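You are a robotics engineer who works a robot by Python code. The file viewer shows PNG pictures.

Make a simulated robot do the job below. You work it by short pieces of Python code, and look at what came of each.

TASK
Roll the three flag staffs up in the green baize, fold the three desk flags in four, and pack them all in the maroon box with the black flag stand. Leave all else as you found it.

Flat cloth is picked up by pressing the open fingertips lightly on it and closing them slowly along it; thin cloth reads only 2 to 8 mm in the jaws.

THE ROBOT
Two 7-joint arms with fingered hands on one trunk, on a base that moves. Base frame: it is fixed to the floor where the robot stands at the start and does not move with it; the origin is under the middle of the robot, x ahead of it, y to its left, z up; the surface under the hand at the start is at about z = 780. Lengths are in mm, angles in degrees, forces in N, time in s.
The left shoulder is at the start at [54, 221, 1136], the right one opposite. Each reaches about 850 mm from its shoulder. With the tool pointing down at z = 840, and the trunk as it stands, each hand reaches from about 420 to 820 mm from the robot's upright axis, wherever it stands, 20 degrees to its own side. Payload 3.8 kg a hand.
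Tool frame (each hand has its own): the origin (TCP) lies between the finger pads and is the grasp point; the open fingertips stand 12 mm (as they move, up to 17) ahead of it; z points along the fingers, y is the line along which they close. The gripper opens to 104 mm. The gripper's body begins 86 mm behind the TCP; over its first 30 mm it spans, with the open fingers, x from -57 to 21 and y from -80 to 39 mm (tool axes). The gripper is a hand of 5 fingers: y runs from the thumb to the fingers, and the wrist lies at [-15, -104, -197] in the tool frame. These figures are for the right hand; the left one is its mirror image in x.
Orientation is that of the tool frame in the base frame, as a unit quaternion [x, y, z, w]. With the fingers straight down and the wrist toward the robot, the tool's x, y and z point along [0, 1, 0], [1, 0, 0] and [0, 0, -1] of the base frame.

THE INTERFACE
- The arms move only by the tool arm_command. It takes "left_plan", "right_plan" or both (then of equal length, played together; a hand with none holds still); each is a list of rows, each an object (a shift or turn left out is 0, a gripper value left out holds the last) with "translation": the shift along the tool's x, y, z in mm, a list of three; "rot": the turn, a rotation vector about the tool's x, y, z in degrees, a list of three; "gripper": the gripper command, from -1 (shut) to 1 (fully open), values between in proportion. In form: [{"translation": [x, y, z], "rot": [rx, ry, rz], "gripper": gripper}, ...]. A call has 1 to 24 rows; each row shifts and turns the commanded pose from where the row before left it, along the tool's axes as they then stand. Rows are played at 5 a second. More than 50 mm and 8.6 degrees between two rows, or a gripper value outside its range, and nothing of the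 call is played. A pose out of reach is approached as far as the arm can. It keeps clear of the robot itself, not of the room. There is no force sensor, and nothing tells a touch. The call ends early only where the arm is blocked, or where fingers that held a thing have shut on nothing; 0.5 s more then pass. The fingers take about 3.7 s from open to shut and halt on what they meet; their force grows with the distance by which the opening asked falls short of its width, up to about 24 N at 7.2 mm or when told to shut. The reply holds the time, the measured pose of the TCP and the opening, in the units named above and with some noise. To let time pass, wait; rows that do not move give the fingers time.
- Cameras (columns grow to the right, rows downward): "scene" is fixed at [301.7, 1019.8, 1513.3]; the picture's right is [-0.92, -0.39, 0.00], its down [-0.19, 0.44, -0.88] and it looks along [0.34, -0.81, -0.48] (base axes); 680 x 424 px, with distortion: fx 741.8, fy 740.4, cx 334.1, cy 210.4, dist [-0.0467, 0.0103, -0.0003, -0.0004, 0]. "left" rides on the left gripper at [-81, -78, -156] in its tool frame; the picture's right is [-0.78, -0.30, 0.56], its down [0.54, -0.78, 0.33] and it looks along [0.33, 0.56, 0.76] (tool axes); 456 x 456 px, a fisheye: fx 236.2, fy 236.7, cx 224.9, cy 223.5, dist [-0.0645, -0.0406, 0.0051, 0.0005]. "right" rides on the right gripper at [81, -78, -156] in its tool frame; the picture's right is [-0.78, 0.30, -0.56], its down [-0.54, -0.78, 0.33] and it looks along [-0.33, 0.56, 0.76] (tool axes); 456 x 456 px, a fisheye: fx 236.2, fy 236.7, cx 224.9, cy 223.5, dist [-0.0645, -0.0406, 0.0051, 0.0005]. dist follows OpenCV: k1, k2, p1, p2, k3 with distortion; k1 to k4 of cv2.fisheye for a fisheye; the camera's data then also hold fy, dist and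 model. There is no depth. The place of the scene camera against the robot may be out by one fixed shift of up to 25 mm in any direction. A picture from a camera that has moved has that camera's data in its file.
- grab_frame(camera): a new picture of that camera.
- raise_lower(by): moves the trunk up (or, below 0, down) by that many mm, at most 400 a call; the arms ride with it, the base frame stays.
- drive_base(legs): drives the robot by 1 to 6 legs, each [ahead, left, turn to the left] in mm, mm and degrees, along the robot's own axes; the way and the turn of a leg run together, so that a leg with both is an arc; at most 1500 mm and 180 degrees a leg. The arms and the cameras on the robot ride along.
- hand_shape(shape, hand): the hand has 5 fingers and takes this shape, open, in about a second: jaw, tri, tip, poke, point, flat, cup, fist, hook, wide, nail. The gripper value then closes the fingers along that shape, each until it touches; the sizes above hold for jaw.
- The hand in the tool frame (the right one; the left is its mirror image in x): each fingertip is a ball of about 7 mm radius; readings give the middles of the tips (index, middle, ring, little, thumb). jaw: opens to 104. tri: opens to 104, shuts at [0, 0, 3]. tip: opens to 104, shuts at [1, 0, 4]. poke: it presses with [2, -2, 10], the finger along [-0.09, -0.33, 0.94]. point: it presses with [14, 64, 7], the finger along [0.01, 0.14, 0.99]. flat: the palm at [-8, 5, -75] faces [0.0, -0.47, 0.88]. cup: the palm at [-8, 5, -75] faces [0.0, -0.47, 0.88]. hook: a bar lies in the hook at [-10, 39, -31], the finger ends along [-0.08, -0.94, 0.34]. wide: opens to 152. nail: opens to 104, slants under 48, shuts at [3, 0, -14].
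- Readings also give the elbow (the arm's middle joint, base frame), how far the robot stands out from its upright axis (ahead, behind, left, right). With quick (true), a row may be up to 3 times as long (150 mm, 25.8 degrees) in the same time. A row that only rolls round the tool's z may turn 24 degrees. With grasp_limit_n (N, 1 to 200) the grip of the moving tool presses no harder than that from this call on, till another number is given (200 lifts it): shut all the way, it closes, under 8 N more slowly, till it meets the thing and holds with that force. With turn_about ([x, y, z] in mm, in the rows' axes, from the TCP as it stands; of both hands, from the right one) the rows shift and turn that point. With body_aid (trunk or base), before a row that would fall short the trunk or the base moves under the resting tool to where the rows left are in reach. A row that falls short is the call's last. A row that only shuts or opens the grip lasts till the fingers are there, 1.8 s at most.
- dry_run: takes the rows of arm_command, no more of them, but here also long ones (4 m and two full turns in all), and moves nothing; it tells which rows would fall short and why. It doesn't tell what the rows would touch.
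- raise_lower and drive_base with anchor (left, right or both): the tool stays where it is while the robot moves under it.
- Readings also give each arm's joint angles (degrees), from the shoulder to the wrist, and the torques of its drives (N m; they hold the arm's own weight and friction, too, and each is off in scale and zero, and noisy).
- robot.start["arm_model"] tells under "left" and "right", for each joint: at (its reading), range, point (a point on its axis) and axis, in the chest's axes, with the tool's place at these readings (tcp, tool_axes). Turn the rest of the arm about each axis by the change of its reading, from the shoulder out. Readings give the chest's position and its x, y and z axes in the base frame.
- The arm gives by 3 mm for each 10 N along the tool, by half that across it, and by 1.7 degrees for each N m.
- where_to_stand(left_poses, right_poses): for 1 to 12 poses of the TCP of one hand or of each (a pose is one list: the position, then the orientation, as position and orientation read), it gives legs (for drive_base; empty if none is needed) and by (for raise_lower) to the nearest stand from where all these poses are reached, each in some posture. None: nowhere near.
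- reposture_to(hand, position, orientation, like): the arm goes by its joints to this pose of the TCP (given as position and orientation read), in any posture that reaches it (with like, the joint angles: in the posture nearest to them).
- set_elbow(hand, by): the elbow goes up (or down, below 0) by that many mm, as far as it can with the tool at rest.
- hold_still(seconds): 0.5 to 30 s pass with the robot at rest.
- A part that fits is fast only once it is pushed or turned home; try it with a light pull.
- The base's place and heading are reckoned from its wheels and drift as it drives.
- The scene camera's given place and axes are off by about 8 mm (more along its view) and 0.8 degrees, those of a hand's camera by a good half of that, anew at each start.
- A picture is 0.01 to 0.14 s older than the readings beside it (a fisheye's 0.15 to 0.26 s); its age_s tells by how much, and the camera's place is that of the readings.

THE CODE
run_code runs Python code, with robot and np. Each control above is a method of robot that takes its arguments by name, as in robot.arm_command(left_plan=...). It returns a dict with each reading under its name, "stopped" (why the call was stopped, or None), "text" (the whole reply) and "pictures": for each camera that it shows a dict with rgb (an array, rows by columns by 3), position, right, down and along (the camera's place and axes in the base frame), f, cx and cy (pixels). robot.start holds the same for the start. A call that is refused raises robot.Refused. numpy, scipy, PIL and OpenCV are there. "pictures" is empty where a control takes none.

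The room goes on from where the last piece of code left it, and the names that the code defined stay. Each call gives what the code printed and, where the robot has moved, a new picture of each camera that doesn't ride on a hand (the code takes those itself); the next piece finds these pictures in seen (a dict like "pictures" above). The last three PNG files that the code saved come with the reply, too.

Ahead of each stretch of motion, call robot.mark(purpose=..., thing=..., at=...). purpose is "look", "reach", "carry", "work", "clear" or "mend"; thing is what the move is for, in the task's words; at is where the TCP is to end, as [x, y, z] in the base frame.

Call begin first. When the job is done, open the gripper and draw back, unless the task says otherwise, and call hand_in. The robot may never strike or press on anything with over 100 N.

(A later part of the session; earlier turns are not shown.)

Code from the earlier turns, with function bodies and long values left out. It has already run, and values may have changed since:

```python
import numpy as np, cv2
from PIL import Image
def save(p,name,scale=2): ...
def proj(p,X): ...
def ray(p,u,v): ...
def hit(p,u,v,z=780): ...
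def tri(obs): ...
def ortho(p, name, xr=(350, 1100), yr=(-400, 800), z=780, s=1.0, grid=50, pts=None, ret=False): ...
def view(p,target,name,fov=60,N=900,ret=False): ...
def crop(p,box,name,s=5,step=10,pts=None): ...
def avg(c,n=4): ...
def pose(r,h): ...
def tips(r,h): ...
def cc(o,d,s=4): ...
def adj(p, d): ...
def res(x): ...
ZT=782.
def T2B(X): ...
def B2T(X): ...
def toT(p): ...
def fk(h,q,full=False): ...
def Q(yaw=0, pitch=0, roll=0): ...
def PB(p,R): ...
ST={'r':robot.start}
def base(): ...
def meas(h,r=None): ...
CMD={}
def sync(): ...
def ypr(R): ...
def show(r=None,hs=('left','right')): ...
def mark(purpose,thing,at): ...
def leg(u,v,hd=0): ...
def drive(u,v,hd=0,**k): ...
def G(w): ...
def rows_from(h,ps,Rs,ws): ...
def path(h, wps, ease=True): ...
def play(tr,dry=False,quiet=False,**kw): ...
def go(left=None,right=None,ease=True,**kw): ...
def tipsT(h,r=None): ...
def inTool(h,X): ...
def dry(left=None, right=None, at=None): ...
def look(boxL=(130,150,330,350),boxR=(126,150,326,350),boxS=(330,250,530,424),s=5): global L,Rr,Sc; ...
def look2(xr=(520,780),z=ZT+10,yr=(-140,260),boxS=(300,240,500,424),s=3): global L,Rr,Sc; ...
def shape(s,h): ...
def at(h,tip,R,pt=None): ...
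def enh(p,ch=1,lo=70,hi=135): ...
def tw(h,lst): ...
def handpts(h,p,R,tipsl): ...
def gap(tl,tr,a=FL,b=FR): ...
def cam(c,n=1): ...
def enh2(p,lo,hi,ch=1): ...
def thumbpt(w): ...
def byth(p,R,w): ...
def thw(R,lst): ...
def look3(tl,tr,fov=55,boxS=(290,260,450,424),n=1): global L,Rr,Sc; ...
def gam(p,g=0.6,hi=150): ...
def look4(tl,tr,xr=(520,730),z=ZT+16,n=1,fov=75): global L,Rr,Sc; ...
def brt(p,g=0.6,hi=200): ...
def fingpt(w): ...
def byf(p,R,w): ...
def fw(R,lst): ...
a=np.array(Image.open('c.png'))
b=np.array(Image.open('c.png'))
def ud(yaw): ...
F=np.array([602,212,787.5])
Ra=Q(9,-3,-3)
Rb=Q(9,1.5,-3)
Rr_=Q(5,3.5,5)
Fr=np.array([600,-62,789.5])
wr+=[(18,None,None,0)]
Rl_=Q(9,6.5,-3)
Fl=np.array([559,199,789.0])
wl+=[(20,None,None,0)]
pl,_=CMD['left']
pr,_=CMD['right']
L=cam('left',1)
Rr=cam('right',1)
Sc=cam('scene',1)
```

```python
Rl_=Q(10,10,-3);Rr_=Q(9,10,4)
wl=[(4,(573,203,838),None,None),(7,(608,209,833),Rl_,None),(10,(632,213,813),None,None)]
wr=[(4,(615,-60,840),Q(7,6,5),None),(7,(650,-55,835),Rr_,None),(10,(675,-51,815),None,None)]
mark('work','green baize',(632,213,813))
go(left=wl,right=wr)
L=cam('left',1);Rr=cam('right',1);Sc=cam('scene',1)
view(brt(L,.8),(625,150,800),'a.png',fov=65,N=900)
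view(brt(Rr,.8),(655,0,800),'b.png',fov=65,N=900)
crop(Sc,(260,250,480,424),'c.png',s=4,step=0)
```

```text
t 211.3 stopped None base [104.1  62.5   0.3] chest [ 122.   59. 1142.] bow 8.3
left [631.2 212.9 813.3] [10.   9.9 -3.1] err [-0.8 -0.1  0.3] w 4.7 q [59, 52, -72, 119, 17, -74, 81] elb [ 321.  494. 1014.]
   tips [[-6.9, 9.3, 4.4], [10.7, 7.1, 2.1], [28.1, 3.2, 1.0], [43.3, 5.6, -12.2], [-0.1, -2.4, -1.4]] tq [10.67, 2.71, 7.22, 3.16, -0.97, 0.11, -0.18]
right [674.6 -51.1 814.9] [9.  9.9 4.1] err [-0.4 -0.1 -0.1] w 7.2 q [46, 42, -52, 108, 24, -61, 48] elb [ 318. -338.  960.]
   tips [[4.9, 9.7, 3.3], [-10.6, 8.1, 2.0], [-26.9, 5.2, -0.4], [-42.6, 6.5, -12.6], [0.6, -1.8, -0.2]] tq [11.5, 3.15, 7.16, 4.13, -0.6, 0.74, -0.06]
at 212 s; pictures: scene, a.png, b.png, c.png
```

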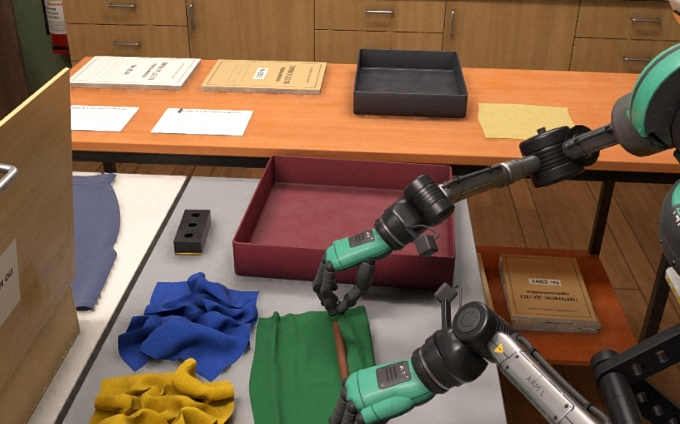

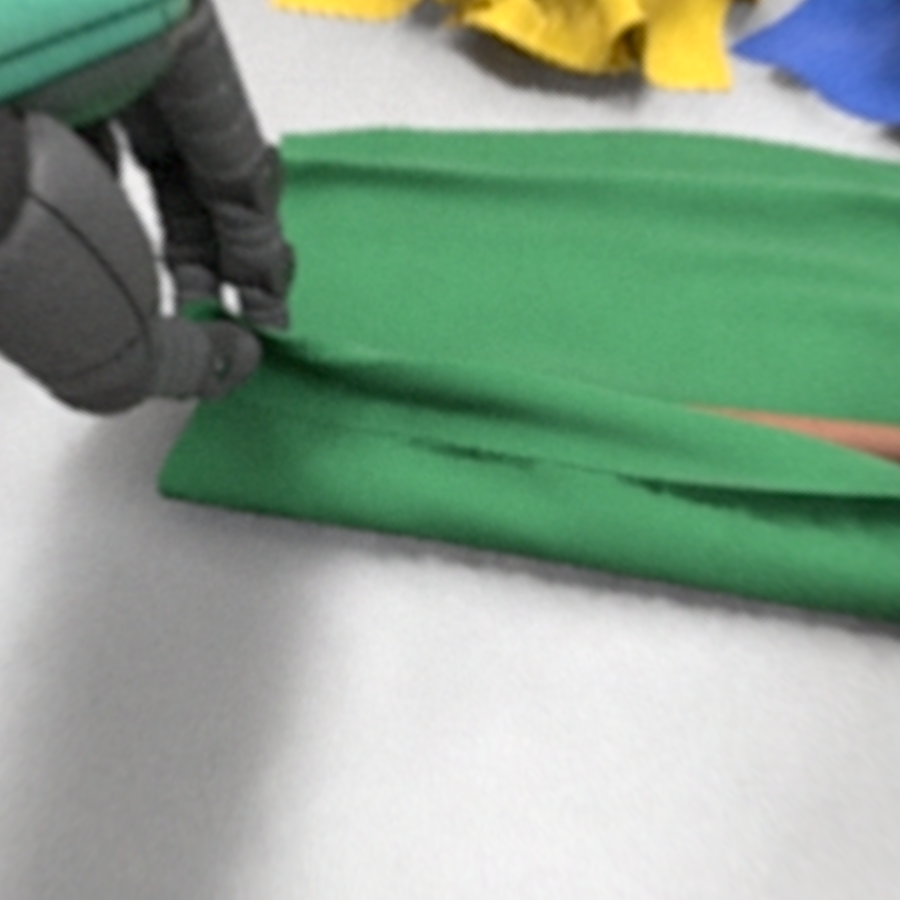

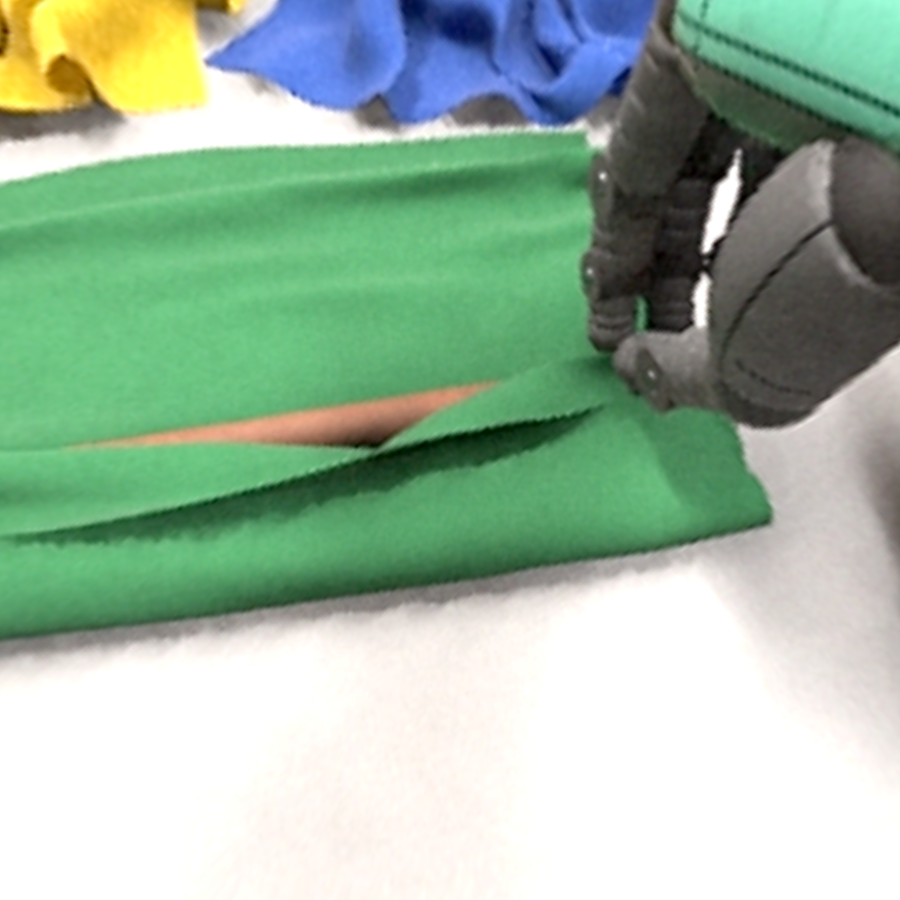

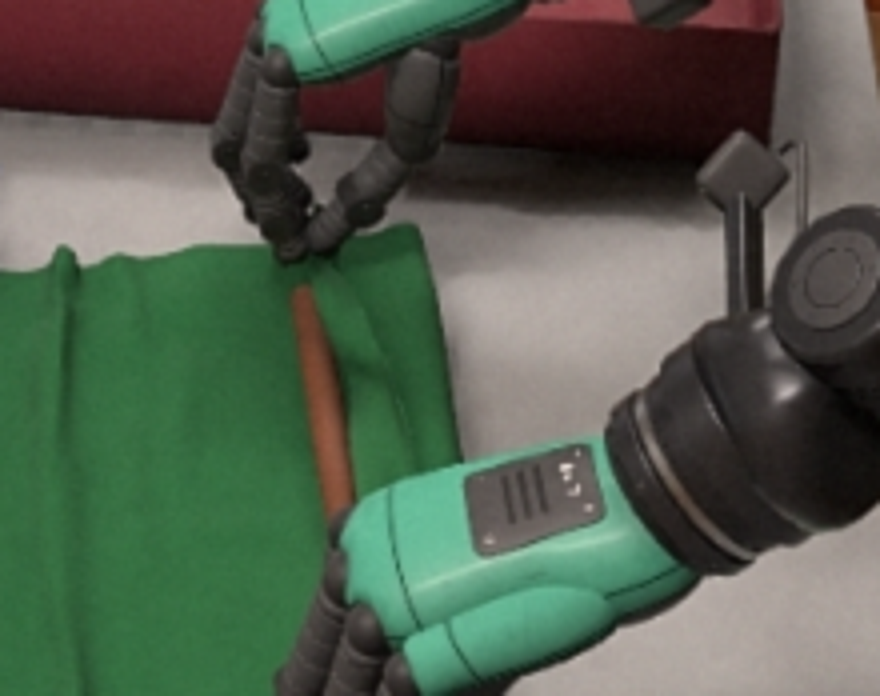

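```python
d=ud(10);n=np.array([-d[1],d[0],0])
pl,_=CMD['left'];pr,_=CMD['right']
Rl_=Q(10,18,-4);Rr_=Q(10,18,5)
tl=pl+Q(10,10,-3).apply(thumbpt(4))+12*d;tr_=pr+Q(9,10,4).apply(thumbpt(4))+12*d
print(tl,tr_)
tl[2]=808.5;tr_[2]=811.5
wl=[(3,byth(tl,Rl_,4),Rl_,0)]+thw(Rl_,[(6,tl,16),(9,tl+20*d-10*n,20),(12,tl+40*d-18*n+[0,0,-7],20),(14,tl+50*d-18*n+[0,0,12],22)])
wr=[(3,byth(tr_,Rr_,4),Rr_,0)]+thw(Rr_,[(6,tr_,16),(9,tr_+20*d+10*n,20),(12,tr_+40*d+18*n+[0,0,-7],20),(14,tr_+50*d+18*n+[0,0,12],22)])
print(gap(path('left',wl),path('right',wr),np.array(ST['r']['left_fingertips']),np.array(ST['r']['right_fingertips'])))
mark('work','green baize',wl[-2][1])
go(left=wl,right=wr)
L=cam('left',2);Rr=cam('right',2);Sc=cam('scene',1)
ortho(brt(L,.8),'a.png',xr=(560,830),yr=(-120,290),z=ZT+12,s=2.5,grid=20)
ortho(brt(Rr,.8),'b.png',xr=(560,830),yr=(-120,290),z=ZT+12,s=2.5,grid=20)
crop(Sc,(230,250,450,424),'c.png',s=4,step=0)
```

```text
[635.05381247 213.40561123 808.89169704] [677.97765368 -50.13978156 810.89432029]
[69. 72. 75. 75. 75. 75. 70. 62. 55. 49. 43. 39. 39. 39.]
t 215.3 stopped None base [104.1  62.5   0.3] chest [ 122.   59. 1142.] bow 8.3
left [703.2 207.3 829.7] [ 9.8 18.2 -4. ] err [-0.8 -0.1  1.1] w 20.3 q [62, 46, -72, 108, 10, -67, 81] elb [ 343.  472. 1009.]
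   tips [[-6.6, 18.2, 4.1], [11.6, 17.9, 4.3], [28.4, 18.3, -0.6], [43.1, 20.0, -12.2], [0.2, -18.4, 2.7]] tq [12.58, 2.98, 7.93, 3.55, -0.96, 0.13, -0.17]
right [740.7 -20.8 830.9] [10.1 17.7  4.9] err [-0.   0.2 -0.7] w 22.0 q [50, 33, -52, 96, 19, -53, 46] elb [ 347. -300.  955.]
   tips [[5.2, 18.6, 4.1], [-11.6, 18.5, 4.4], [-27.5, 17.9, 0.0], [-42.9, 19.9, -12.4], [0.4, -19.2, 3.3]] tq [14.01, 1.75, 7.0, 4.45, -0.39, 0.69, -0.14]
at 215 s; pictures: scene, a.png, b.png, c.png
```

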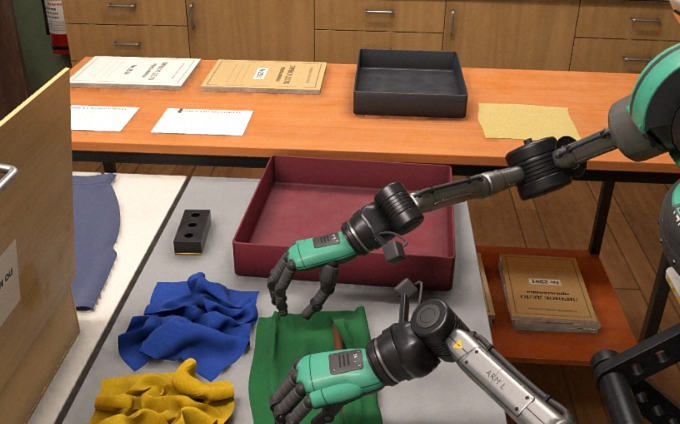

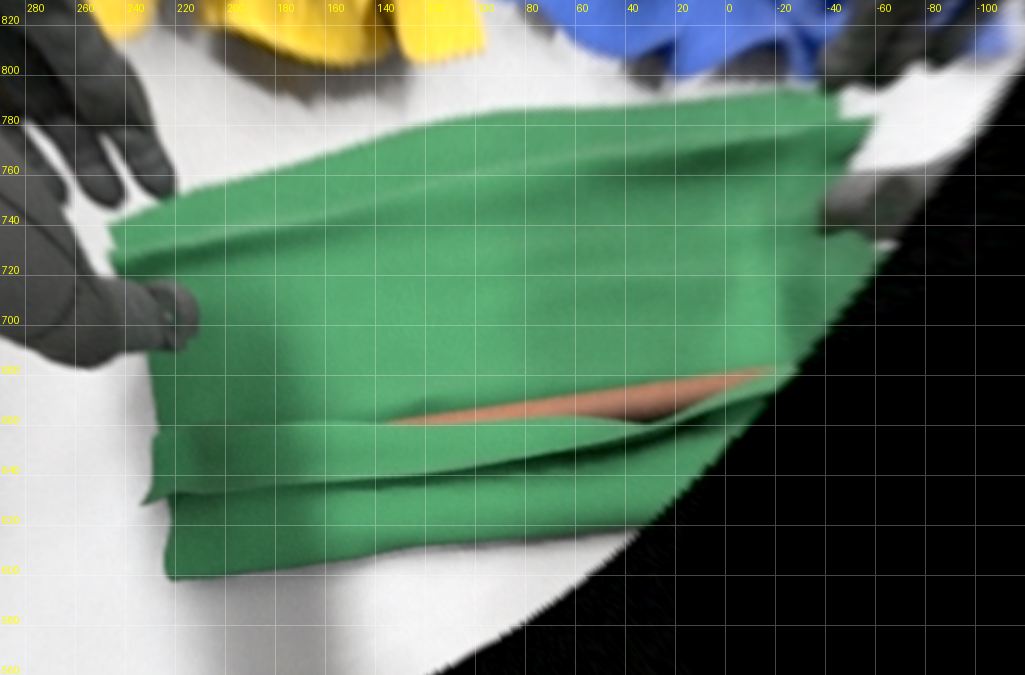

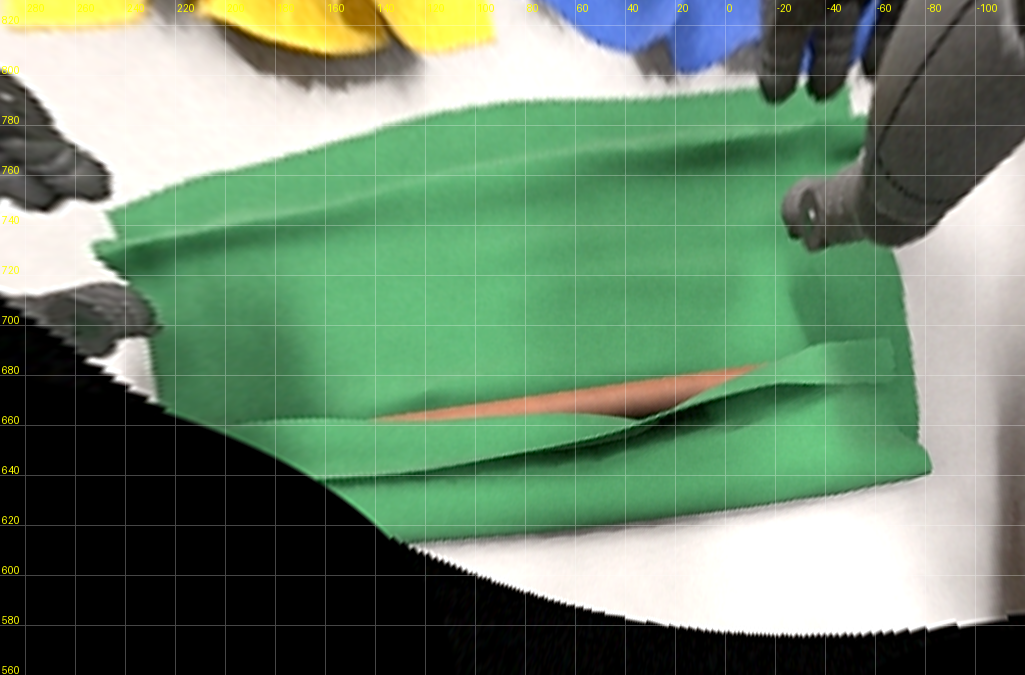

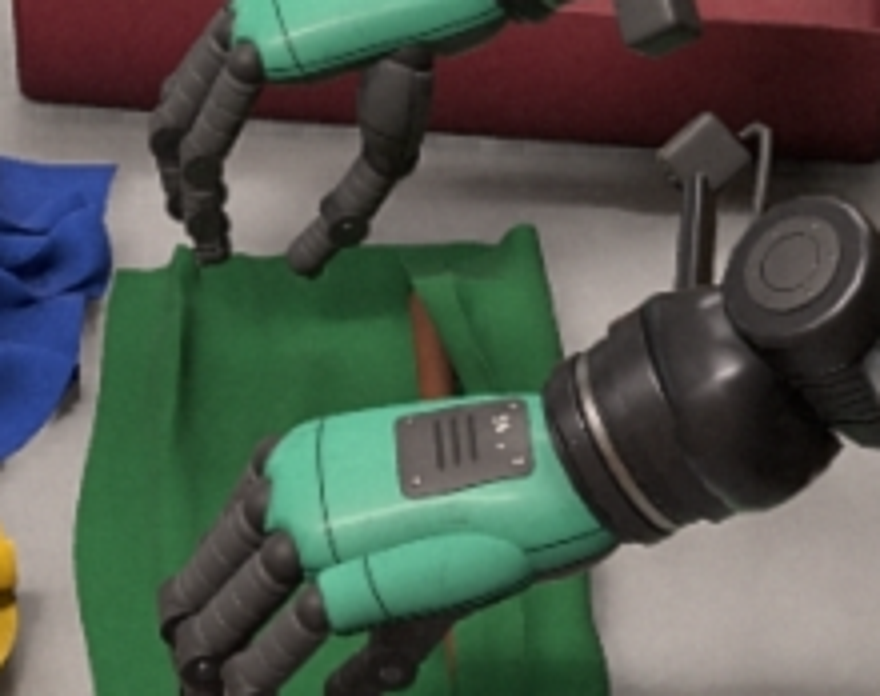

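```python
d=ud(9);Rr_=Q(9,24,5)
T0=np.array([626,52,811.5])
wr=[(4,(690,20,845),Q(9,21,5),None)]+thw(Rr_,[(8,T0+[-2,0,12],22),(10,T0,22),(14,T0+40*d,22),(17,T0+66*d+[0,0,-9],22),(19,T0+78*d+[0,0,6],22)])
wl=[(6,(712,272,850),Q(10,10,-5),24),(19,None,None,None)]
print(gap(path('left',wl),path('right',wr),np.array(ST['r']['left_fingertips']),np.array(ST['r']['right_fingertips'])))
mark('work','green baize',wr[-2][1])
r=go(left=wl,right=wr,dry=True)
if 'every row is in reach' in r['text']:
    go(left=wl,right=wr)
    L=cam('left',2);Rr=cam('right',2);Sc=cam('scene',1)
    ortho(brt(L,.8),'a.png',xr=(560,830),yr=(-120,290),z=ZT+8,s=2.5,grid=20)
    ortho(brt(Rr,.8),'b.png',xr=(560,830),yr=(-120,290),z=ZT+8,s=2.5,grid=20)
    crop(Sc,(230,250,450,424),'c.png',s=4,step=0)
```

```text
[ 39.  43.  53.  66.  83.  97. 103. 109. 111. 112. 107.  99.  90.  83.
  78.  76.  73.  64.  57.]
every row is in reach
left fingertips at the last pose, as now bent (base frame): [[603.0, 493.0, 851.0], [595.0, 508.0, 849.0], [587.0, 523.0, 852.0], [578.0, 537.0, 863.0], [568.0, 480.0, 845.0]]
right fingertips at the last pose, as now bent (base frame): [[670.0, 312.0, 832.0], [679.0, 297.0, 830.0], [685.0, 283.0, 833.0], [691.0, 266.0, 843.0], [643.0, 291.0, 817.0]]
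t 219.4 stopped None base [104.1  62.5   0.3] chest [ 122.   59. 1142.] bow 8.3
left [711.7 271.6 850.9] [ 9.8 10.  -5. ] err [-0.3 -0.4  0.9] w 22.4 q [67, 55, -70, 105, 30, -62, 70] elb [ 328.  502. 1043.]
   tips [[-5.8, 18.6, 4.0], [10.7, 18.5, 3.4], [27.4, 19.4, 0.6], [43.6, 21.9, -11.7], [0.2, -18.4, 2.7]] tq [12.64, 3.57, 8.28, 2.46, -0.71, 0.33, -0.23]
right [719.   66.1 827.6] [ 8.8 23.9  5.2] err [ 0.2 -0.4  0.3] w 22.1 q [47, 22, -56, 96, -1, -56, 57] elb [ 348. -249.  927.]
   tips [[5.2, 18.6, 4.1], [-11.6, 18.5, 4.4], [-27.5, 17.9, 0.0], [-42.9, 19.9, -12.4], [0.4, -19.2, 3.3]] tq [13.15, -0.87, 5.91, 4.7, -0.58, 0.76, -0.11]
at 219 s; pictures: scene, a.png, b.png, c.png
```

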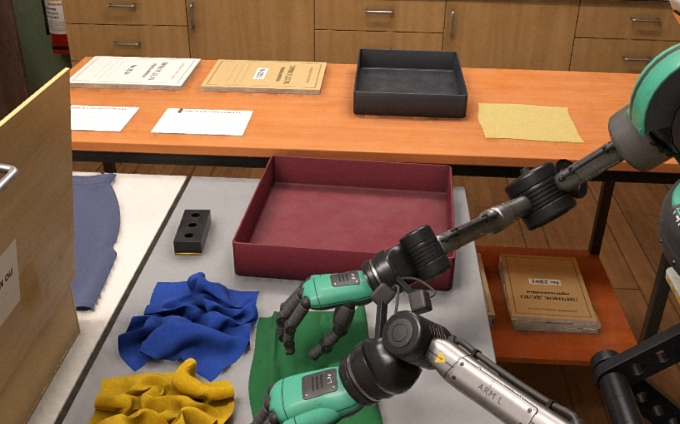

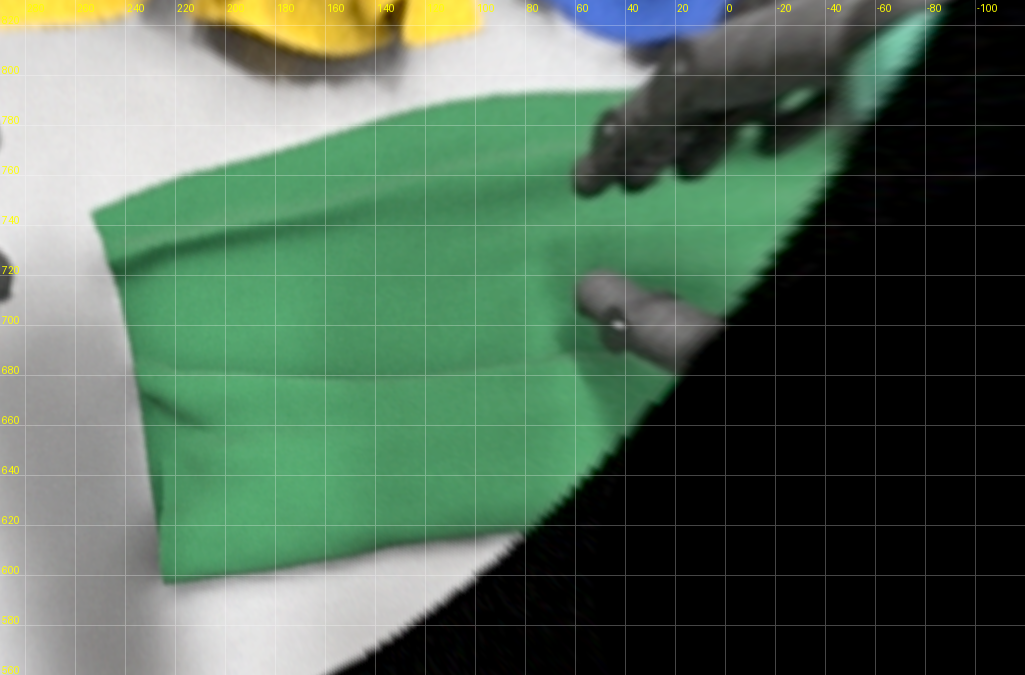

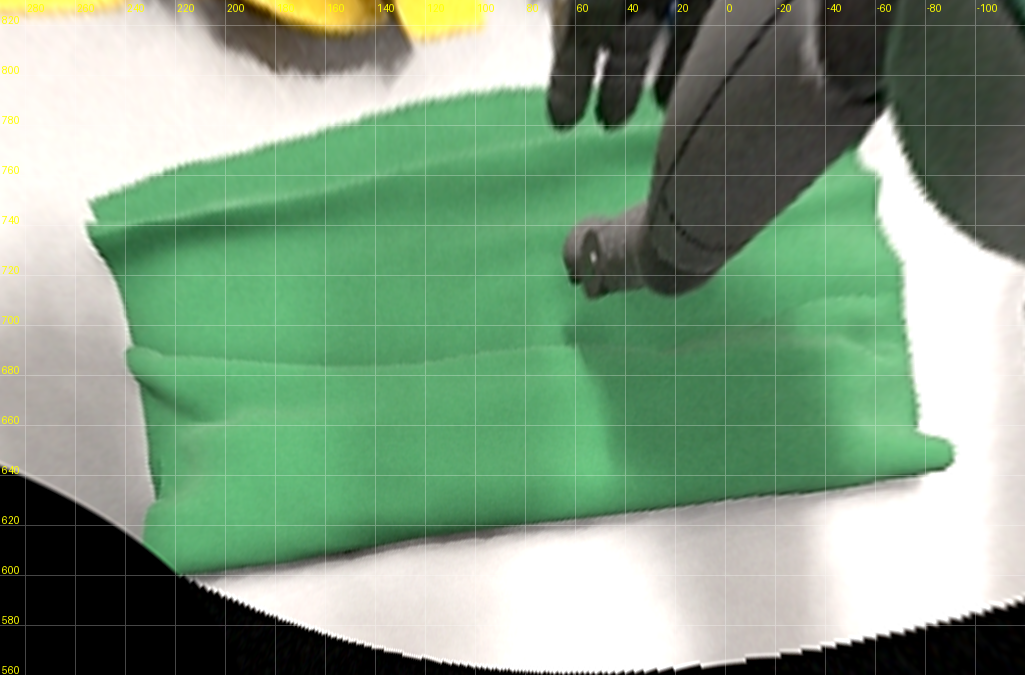

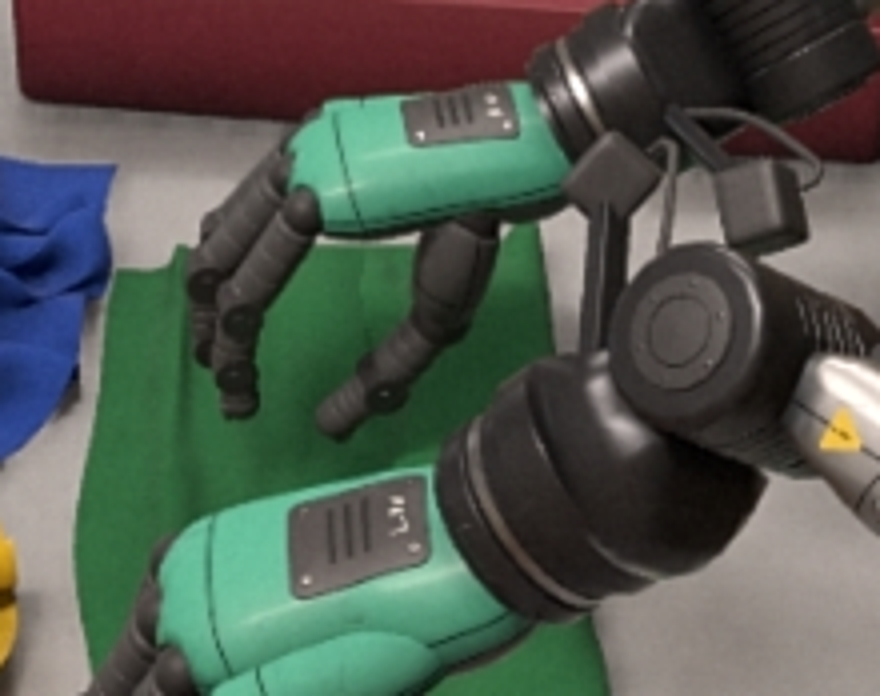

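```python
Rl_=Q(12,4,-3);Rr_=Q(5,6,5)
PL=np.array([733,228,791.5]);PR=np.array([773,-35,795.5])
wl=[(3,None,None,None),(8,PL+[0,2,24],Rl_,24),(11,PL+[0,0,1],None,24),(17,PL+[1,0,0],None,0),(20,None,None,0),(23,PL+[-2,0,24],None,0)]
wr=[(4,(750,10,832),Q(7,14,5),None),(8,PR+[0,0,24],Rr_,24),(11,PR+[0,0,1],None,24),(17,PR+[1,0,0],None,0),(20,None,None,0),(23,PR+[-2,0,24],None,0)]
print(gap(path('left',wl),path('right',wr),np.array(ST['r']['left_fingertips']),np.array(ST['r']['right_fingertips'])))
mark('reach','green baize',PL)
r=go(left=wl,right=wr,dry=True)
if 'every row is in reach' in r['text']:
    go(left=wl,right=wr)
    L=cam('left',1);Rr=cam('right',1);Sc=cam('scene',1)
    view(brt(L,.8),(720,180,800),'a.png',fov=65,N=900)
    view(brt(Rr,.8),(750,10,800),'b.png',fov=65,N=900)
    crop(Sc,(200,250,420,424),'c.png',s=4,step=0)
```

```text
[55. 56. 62. 65. 64. 62. 61. 60. 59. 59. 58. 58. 58. 58. 58. 58. 58. 58.
 58. 58. 58. 58. 58.]
every row is in reach
left fingertips at the last pose, as now bent (base frame): [[635.0, 459.0, 815.0], [627.0, 473.0, 814.0], [618.0, 488.0, 816.0], [612.0, 502.0, 828.0], [600.0, 444.0, 812.0]]
right fingertips at the last pose, as now bent (base frame): [[754.0, 233.0, 818.0], [761.0, 217.0, 817.0], [768.0, 202.0, 819.0], [776.0, 187.0, 830.0], [723.0, 212.0, 815.0]]
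t 225.5 stopped None base [104.1  62.5   0.3] chest [ 122.   59. 1142.] bow 8.3
left [730.7 227.6 816.1] [12.   4.3 -3.2] err [-0.3 -0.4  0.6] w 4.2 q [67, 41, -70, 93, 31, -68, 68] elb [ 368.  452. 1021.]
   tips [[-6.3, 9.3, 3.3], [11.1, 7.5, 2.7], [28.0, 4.8, -0.1], [41.4, 6.7, -12.3], [-0.6, -2.9, 1.9]] tq [14.9, 2.11, 8.03, 2.81, -0.67, 0.23, -0.22]
right [771.5 -34.9 819.5] [5.1 6.1 4.9] err [0.5 0.1 0. ] w 3.6 q [58, 25, -51, 80, 29, -61, 39] elb [ 381. -265.  971.]
   tips [[6.3, 7.9, 4.2], [-10.7, 6.1, 2.4], [-27.6, 2.7, 0.0], [-41.6, 4.6, -11.9], [1.0, -3.2, 0.8]] tq [16.07, 0.79, 6.22, 4.26, -0.33, 0.66, -0.08]
at 226 s; pictures: scene, a.png, b.png, c.png
```

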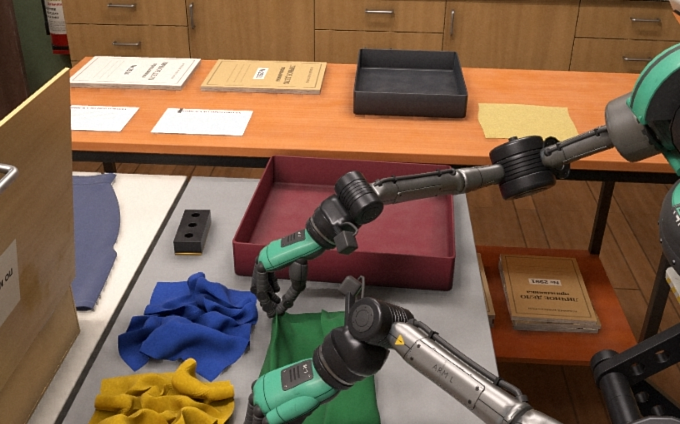

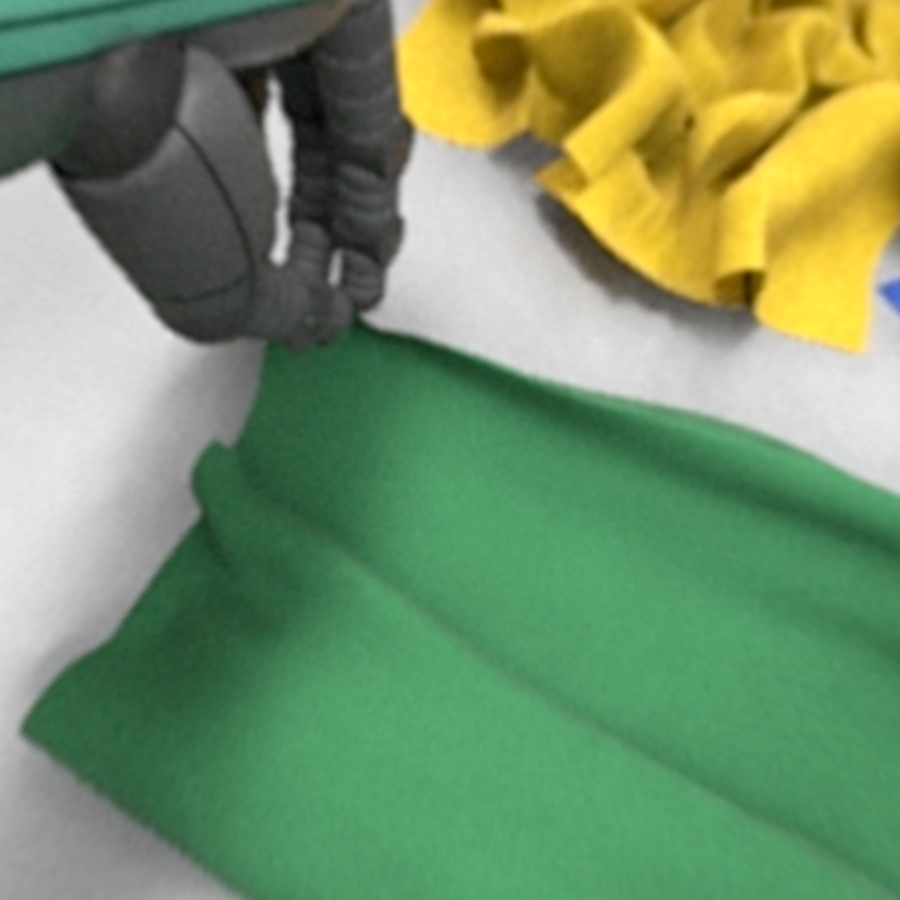

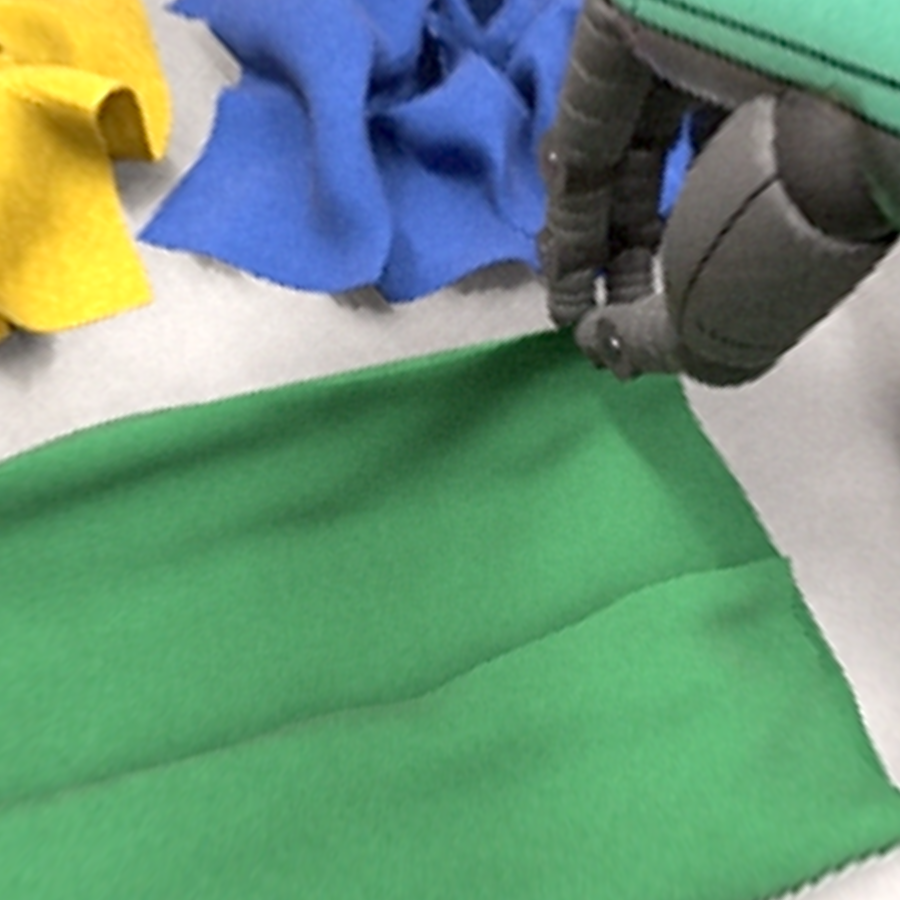

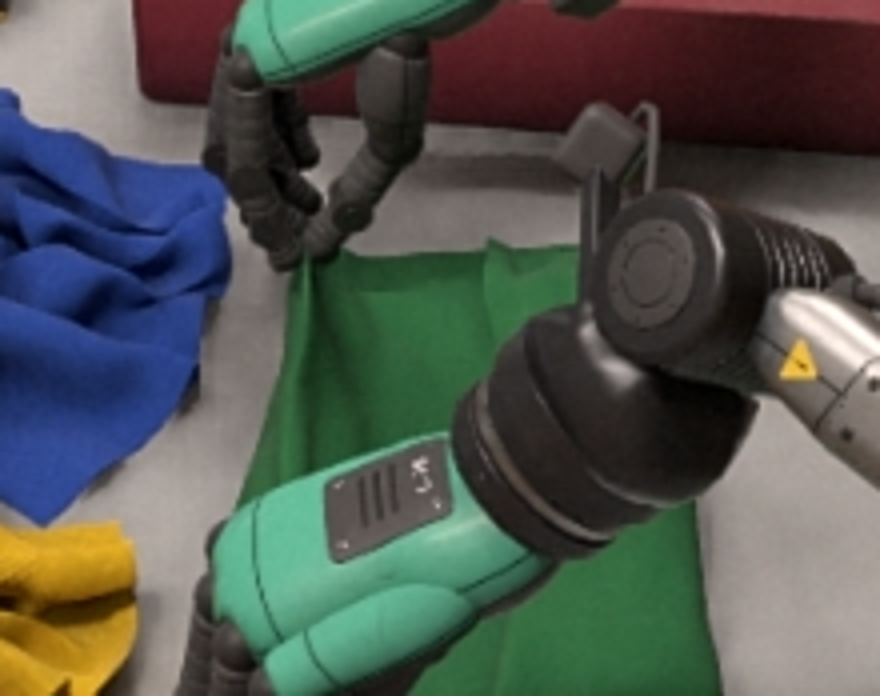

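```python
Rl_=Q(10,12,-3);Rr_=Q(8,12,4)
wl=[(4,(700,223,850),None,None),(8,(655,216,876),Rl_,None)]
wr=[(4,(741,-40,853),None,None),(8,(696,-47,879),Rr_,None)]
mark('work','green baize',(655,216,876))
go(left=wl,right=wr)
L=cam('left',1);Rr=cam('right',1);Sc=cam('scene',1)
view(brt(L,.7),(640,160,800),'a.png',fov=55,N=900)
view(brt(Rr,.7),(670,0,800),'b.png',fov=55,N=900)
crop(Sc,(230,220,450,424),'c.png',s=4,step=0)
```

```text
t 228.0 stopped None base [104.2  62.5   0.3] chest [ 122.   59. 1142.] bow 8.3
left [654.1 215.7 876.7] [10.2 11.9 -3.1] err [-0.9 -0.3  0.7] w 4.0 q [66, 52, -70, 120, 23, -77, 78] elb [ 334.  495. 1036.]
   tips [[-6.8, 8.5, 3.6], [11.1, 7.5, 2.7], [28.2, 3.9, -0.3], [42.4, 5.5, -12.4], [-1.2, -2.8, 0.6]] tq [11.41, 2.18, 7.69, 2.84, -0.92, 0.09, -0.18]
right [696.1 -46.8 878.5] [ 8.1 11.9  4.4] err [ 0.1  0.2 -0.5] w 2.6 q [51, 39, -48, 108, 27, -67, 46] elb [ 339. -329.  973.]
   tips [[6.3, 7.9, 4.2], [-11.5, 4.5, 3.1], [-27.6, 2.7, 0.0], [-42.4, 3.7, -11.6], [1.0, -3.2, 0.8]] tq [13.24, 1.92, 7.11, 3.19, -0.42, 0.69, -0.12]
at 228 s; pictures: scene, a.png, b.png, c.png
```

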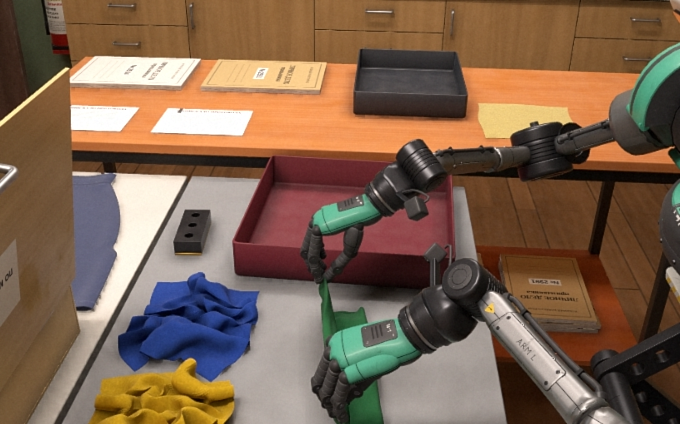

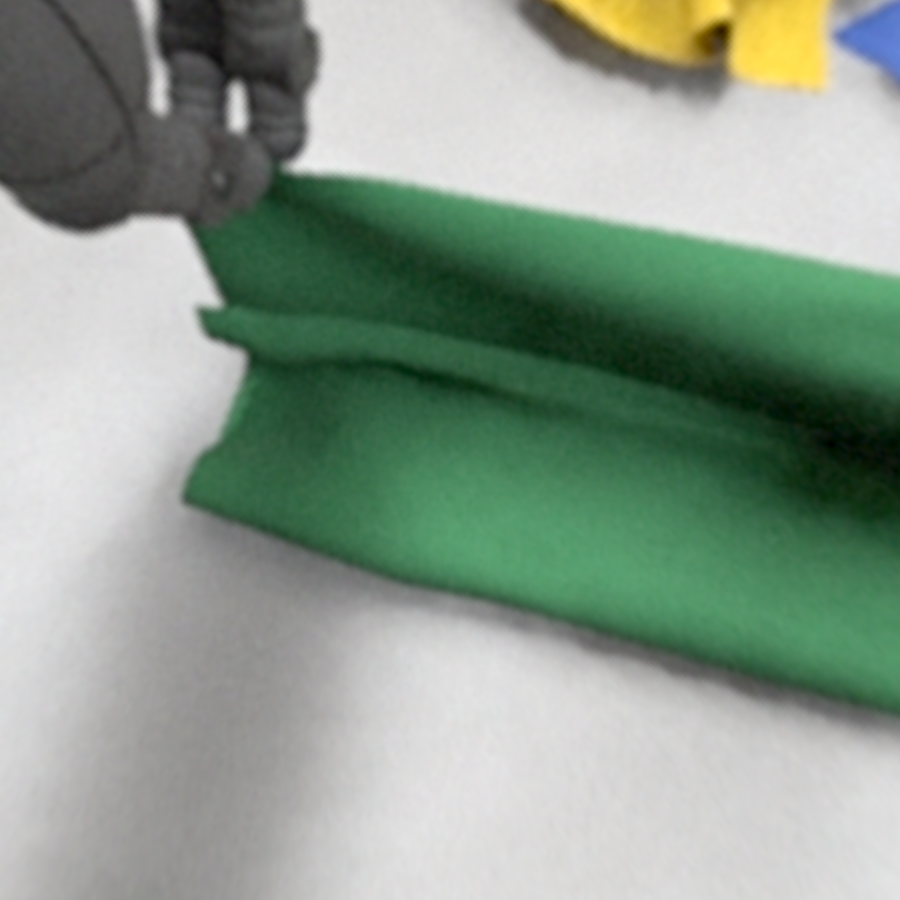

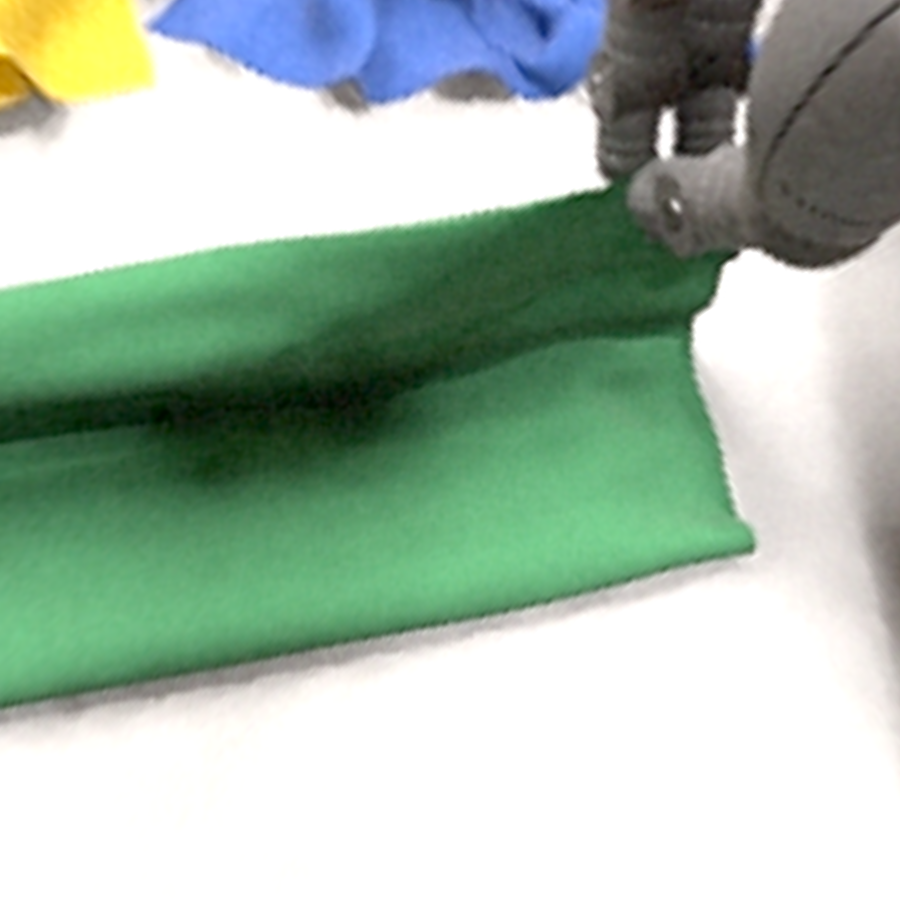

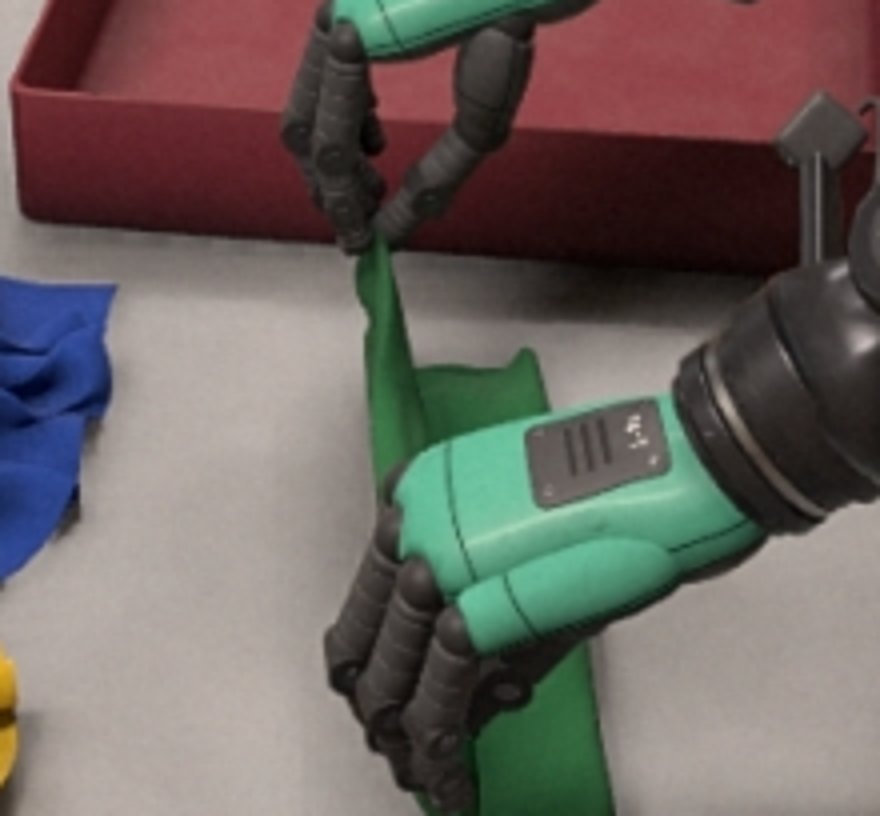

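```python
Rl_=Q(10,6,-3);Rr_=Q(9,6,4)
wl=[(4,(610,211,867),None,None),(8,(567,205,838),None,None),(13,(540,201,806),Rl_,None)]
wr=[(4,(652,-56,870),None,None),(8,(610,-63,841),None,None),(13,(584,-67,809),Rr_,None)]
mark('work','green baize',(540,201,806))
r=go(left=wl,right=wr,dry=True)
if 'every row is in reach' in r['text']:
    go(left=wl,right=wr)
    L=cam('left',1);Rr=cam('right',1);Sc=cam('scene',1)
    view(brt(L,.7),(590,150,800),'a.png',fov=65,N=900)
    view(brt(Rr,.7),(620,0,800),'b.png',fov=65,N=900)
    crop(Sc,(280,250,480,424),'c.png',s=5,step=0)
```

```text
every row is in reach
left fingertips at the last pose, as now bent (base frame): [[455.0, 365.0, 804.0], [445.0, 380.0, 804.0], [434.0, 393.0, 806.0], [428.0, 406.0, 817.0], [442.0, 365.0, 806.0]]
right fingertips at the last pose, as now bent (base frame): [[578.0, 138.0, 807.0], [584.0, 121.0, 806.0], [590.0, 105.0, 808.0], [597.0, 92.0, 819.0], [570.0, 127.0, 808.0]]
t 231.7 stopped None base [104.1  62.5   0.3] chest [ 122.   59. 1142.] bow 8.3
left [539.4 201.4 806.8] [10.   6.4 -3.2] err [-0.6  0.4  0.8] w 4.0 q [55, 58, -76, 134, 14, -82, 89] elb [ 296.  512. 1017.]
   tips [[-6.8, 8.5, 3.6], [11.1, 7.5, 2.7], [28.2, 3.9, -0.3], [42.4, 5.5, -12.4], [-1.2, -2.8, 0.6]] tq [8.58, 3.57, 6.43, 3.27, -0.82, -0.26, -0.3]
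right [584.  -66.8 808.5] [9.2 6.  4.4] err [ 0.   0.2 -0.5] w 2.6 q [36, 52, -49, 125, 24, -66, 54] elb [ 269. -379.  970.]
   tips [[6.3, 7.9, 4.2], [-11.5, 4.5, 3.1], [-27.6, 2.7, 0.0], [-42.4, 3.7, -11.6], [1.0, -3.2, 0.8]] tq [9.59, 4.93, 6.77, 3.2, -0.6, 0.42, -0.16]
at 232 s; pictures: scene, a.png, b.png, c.png
```

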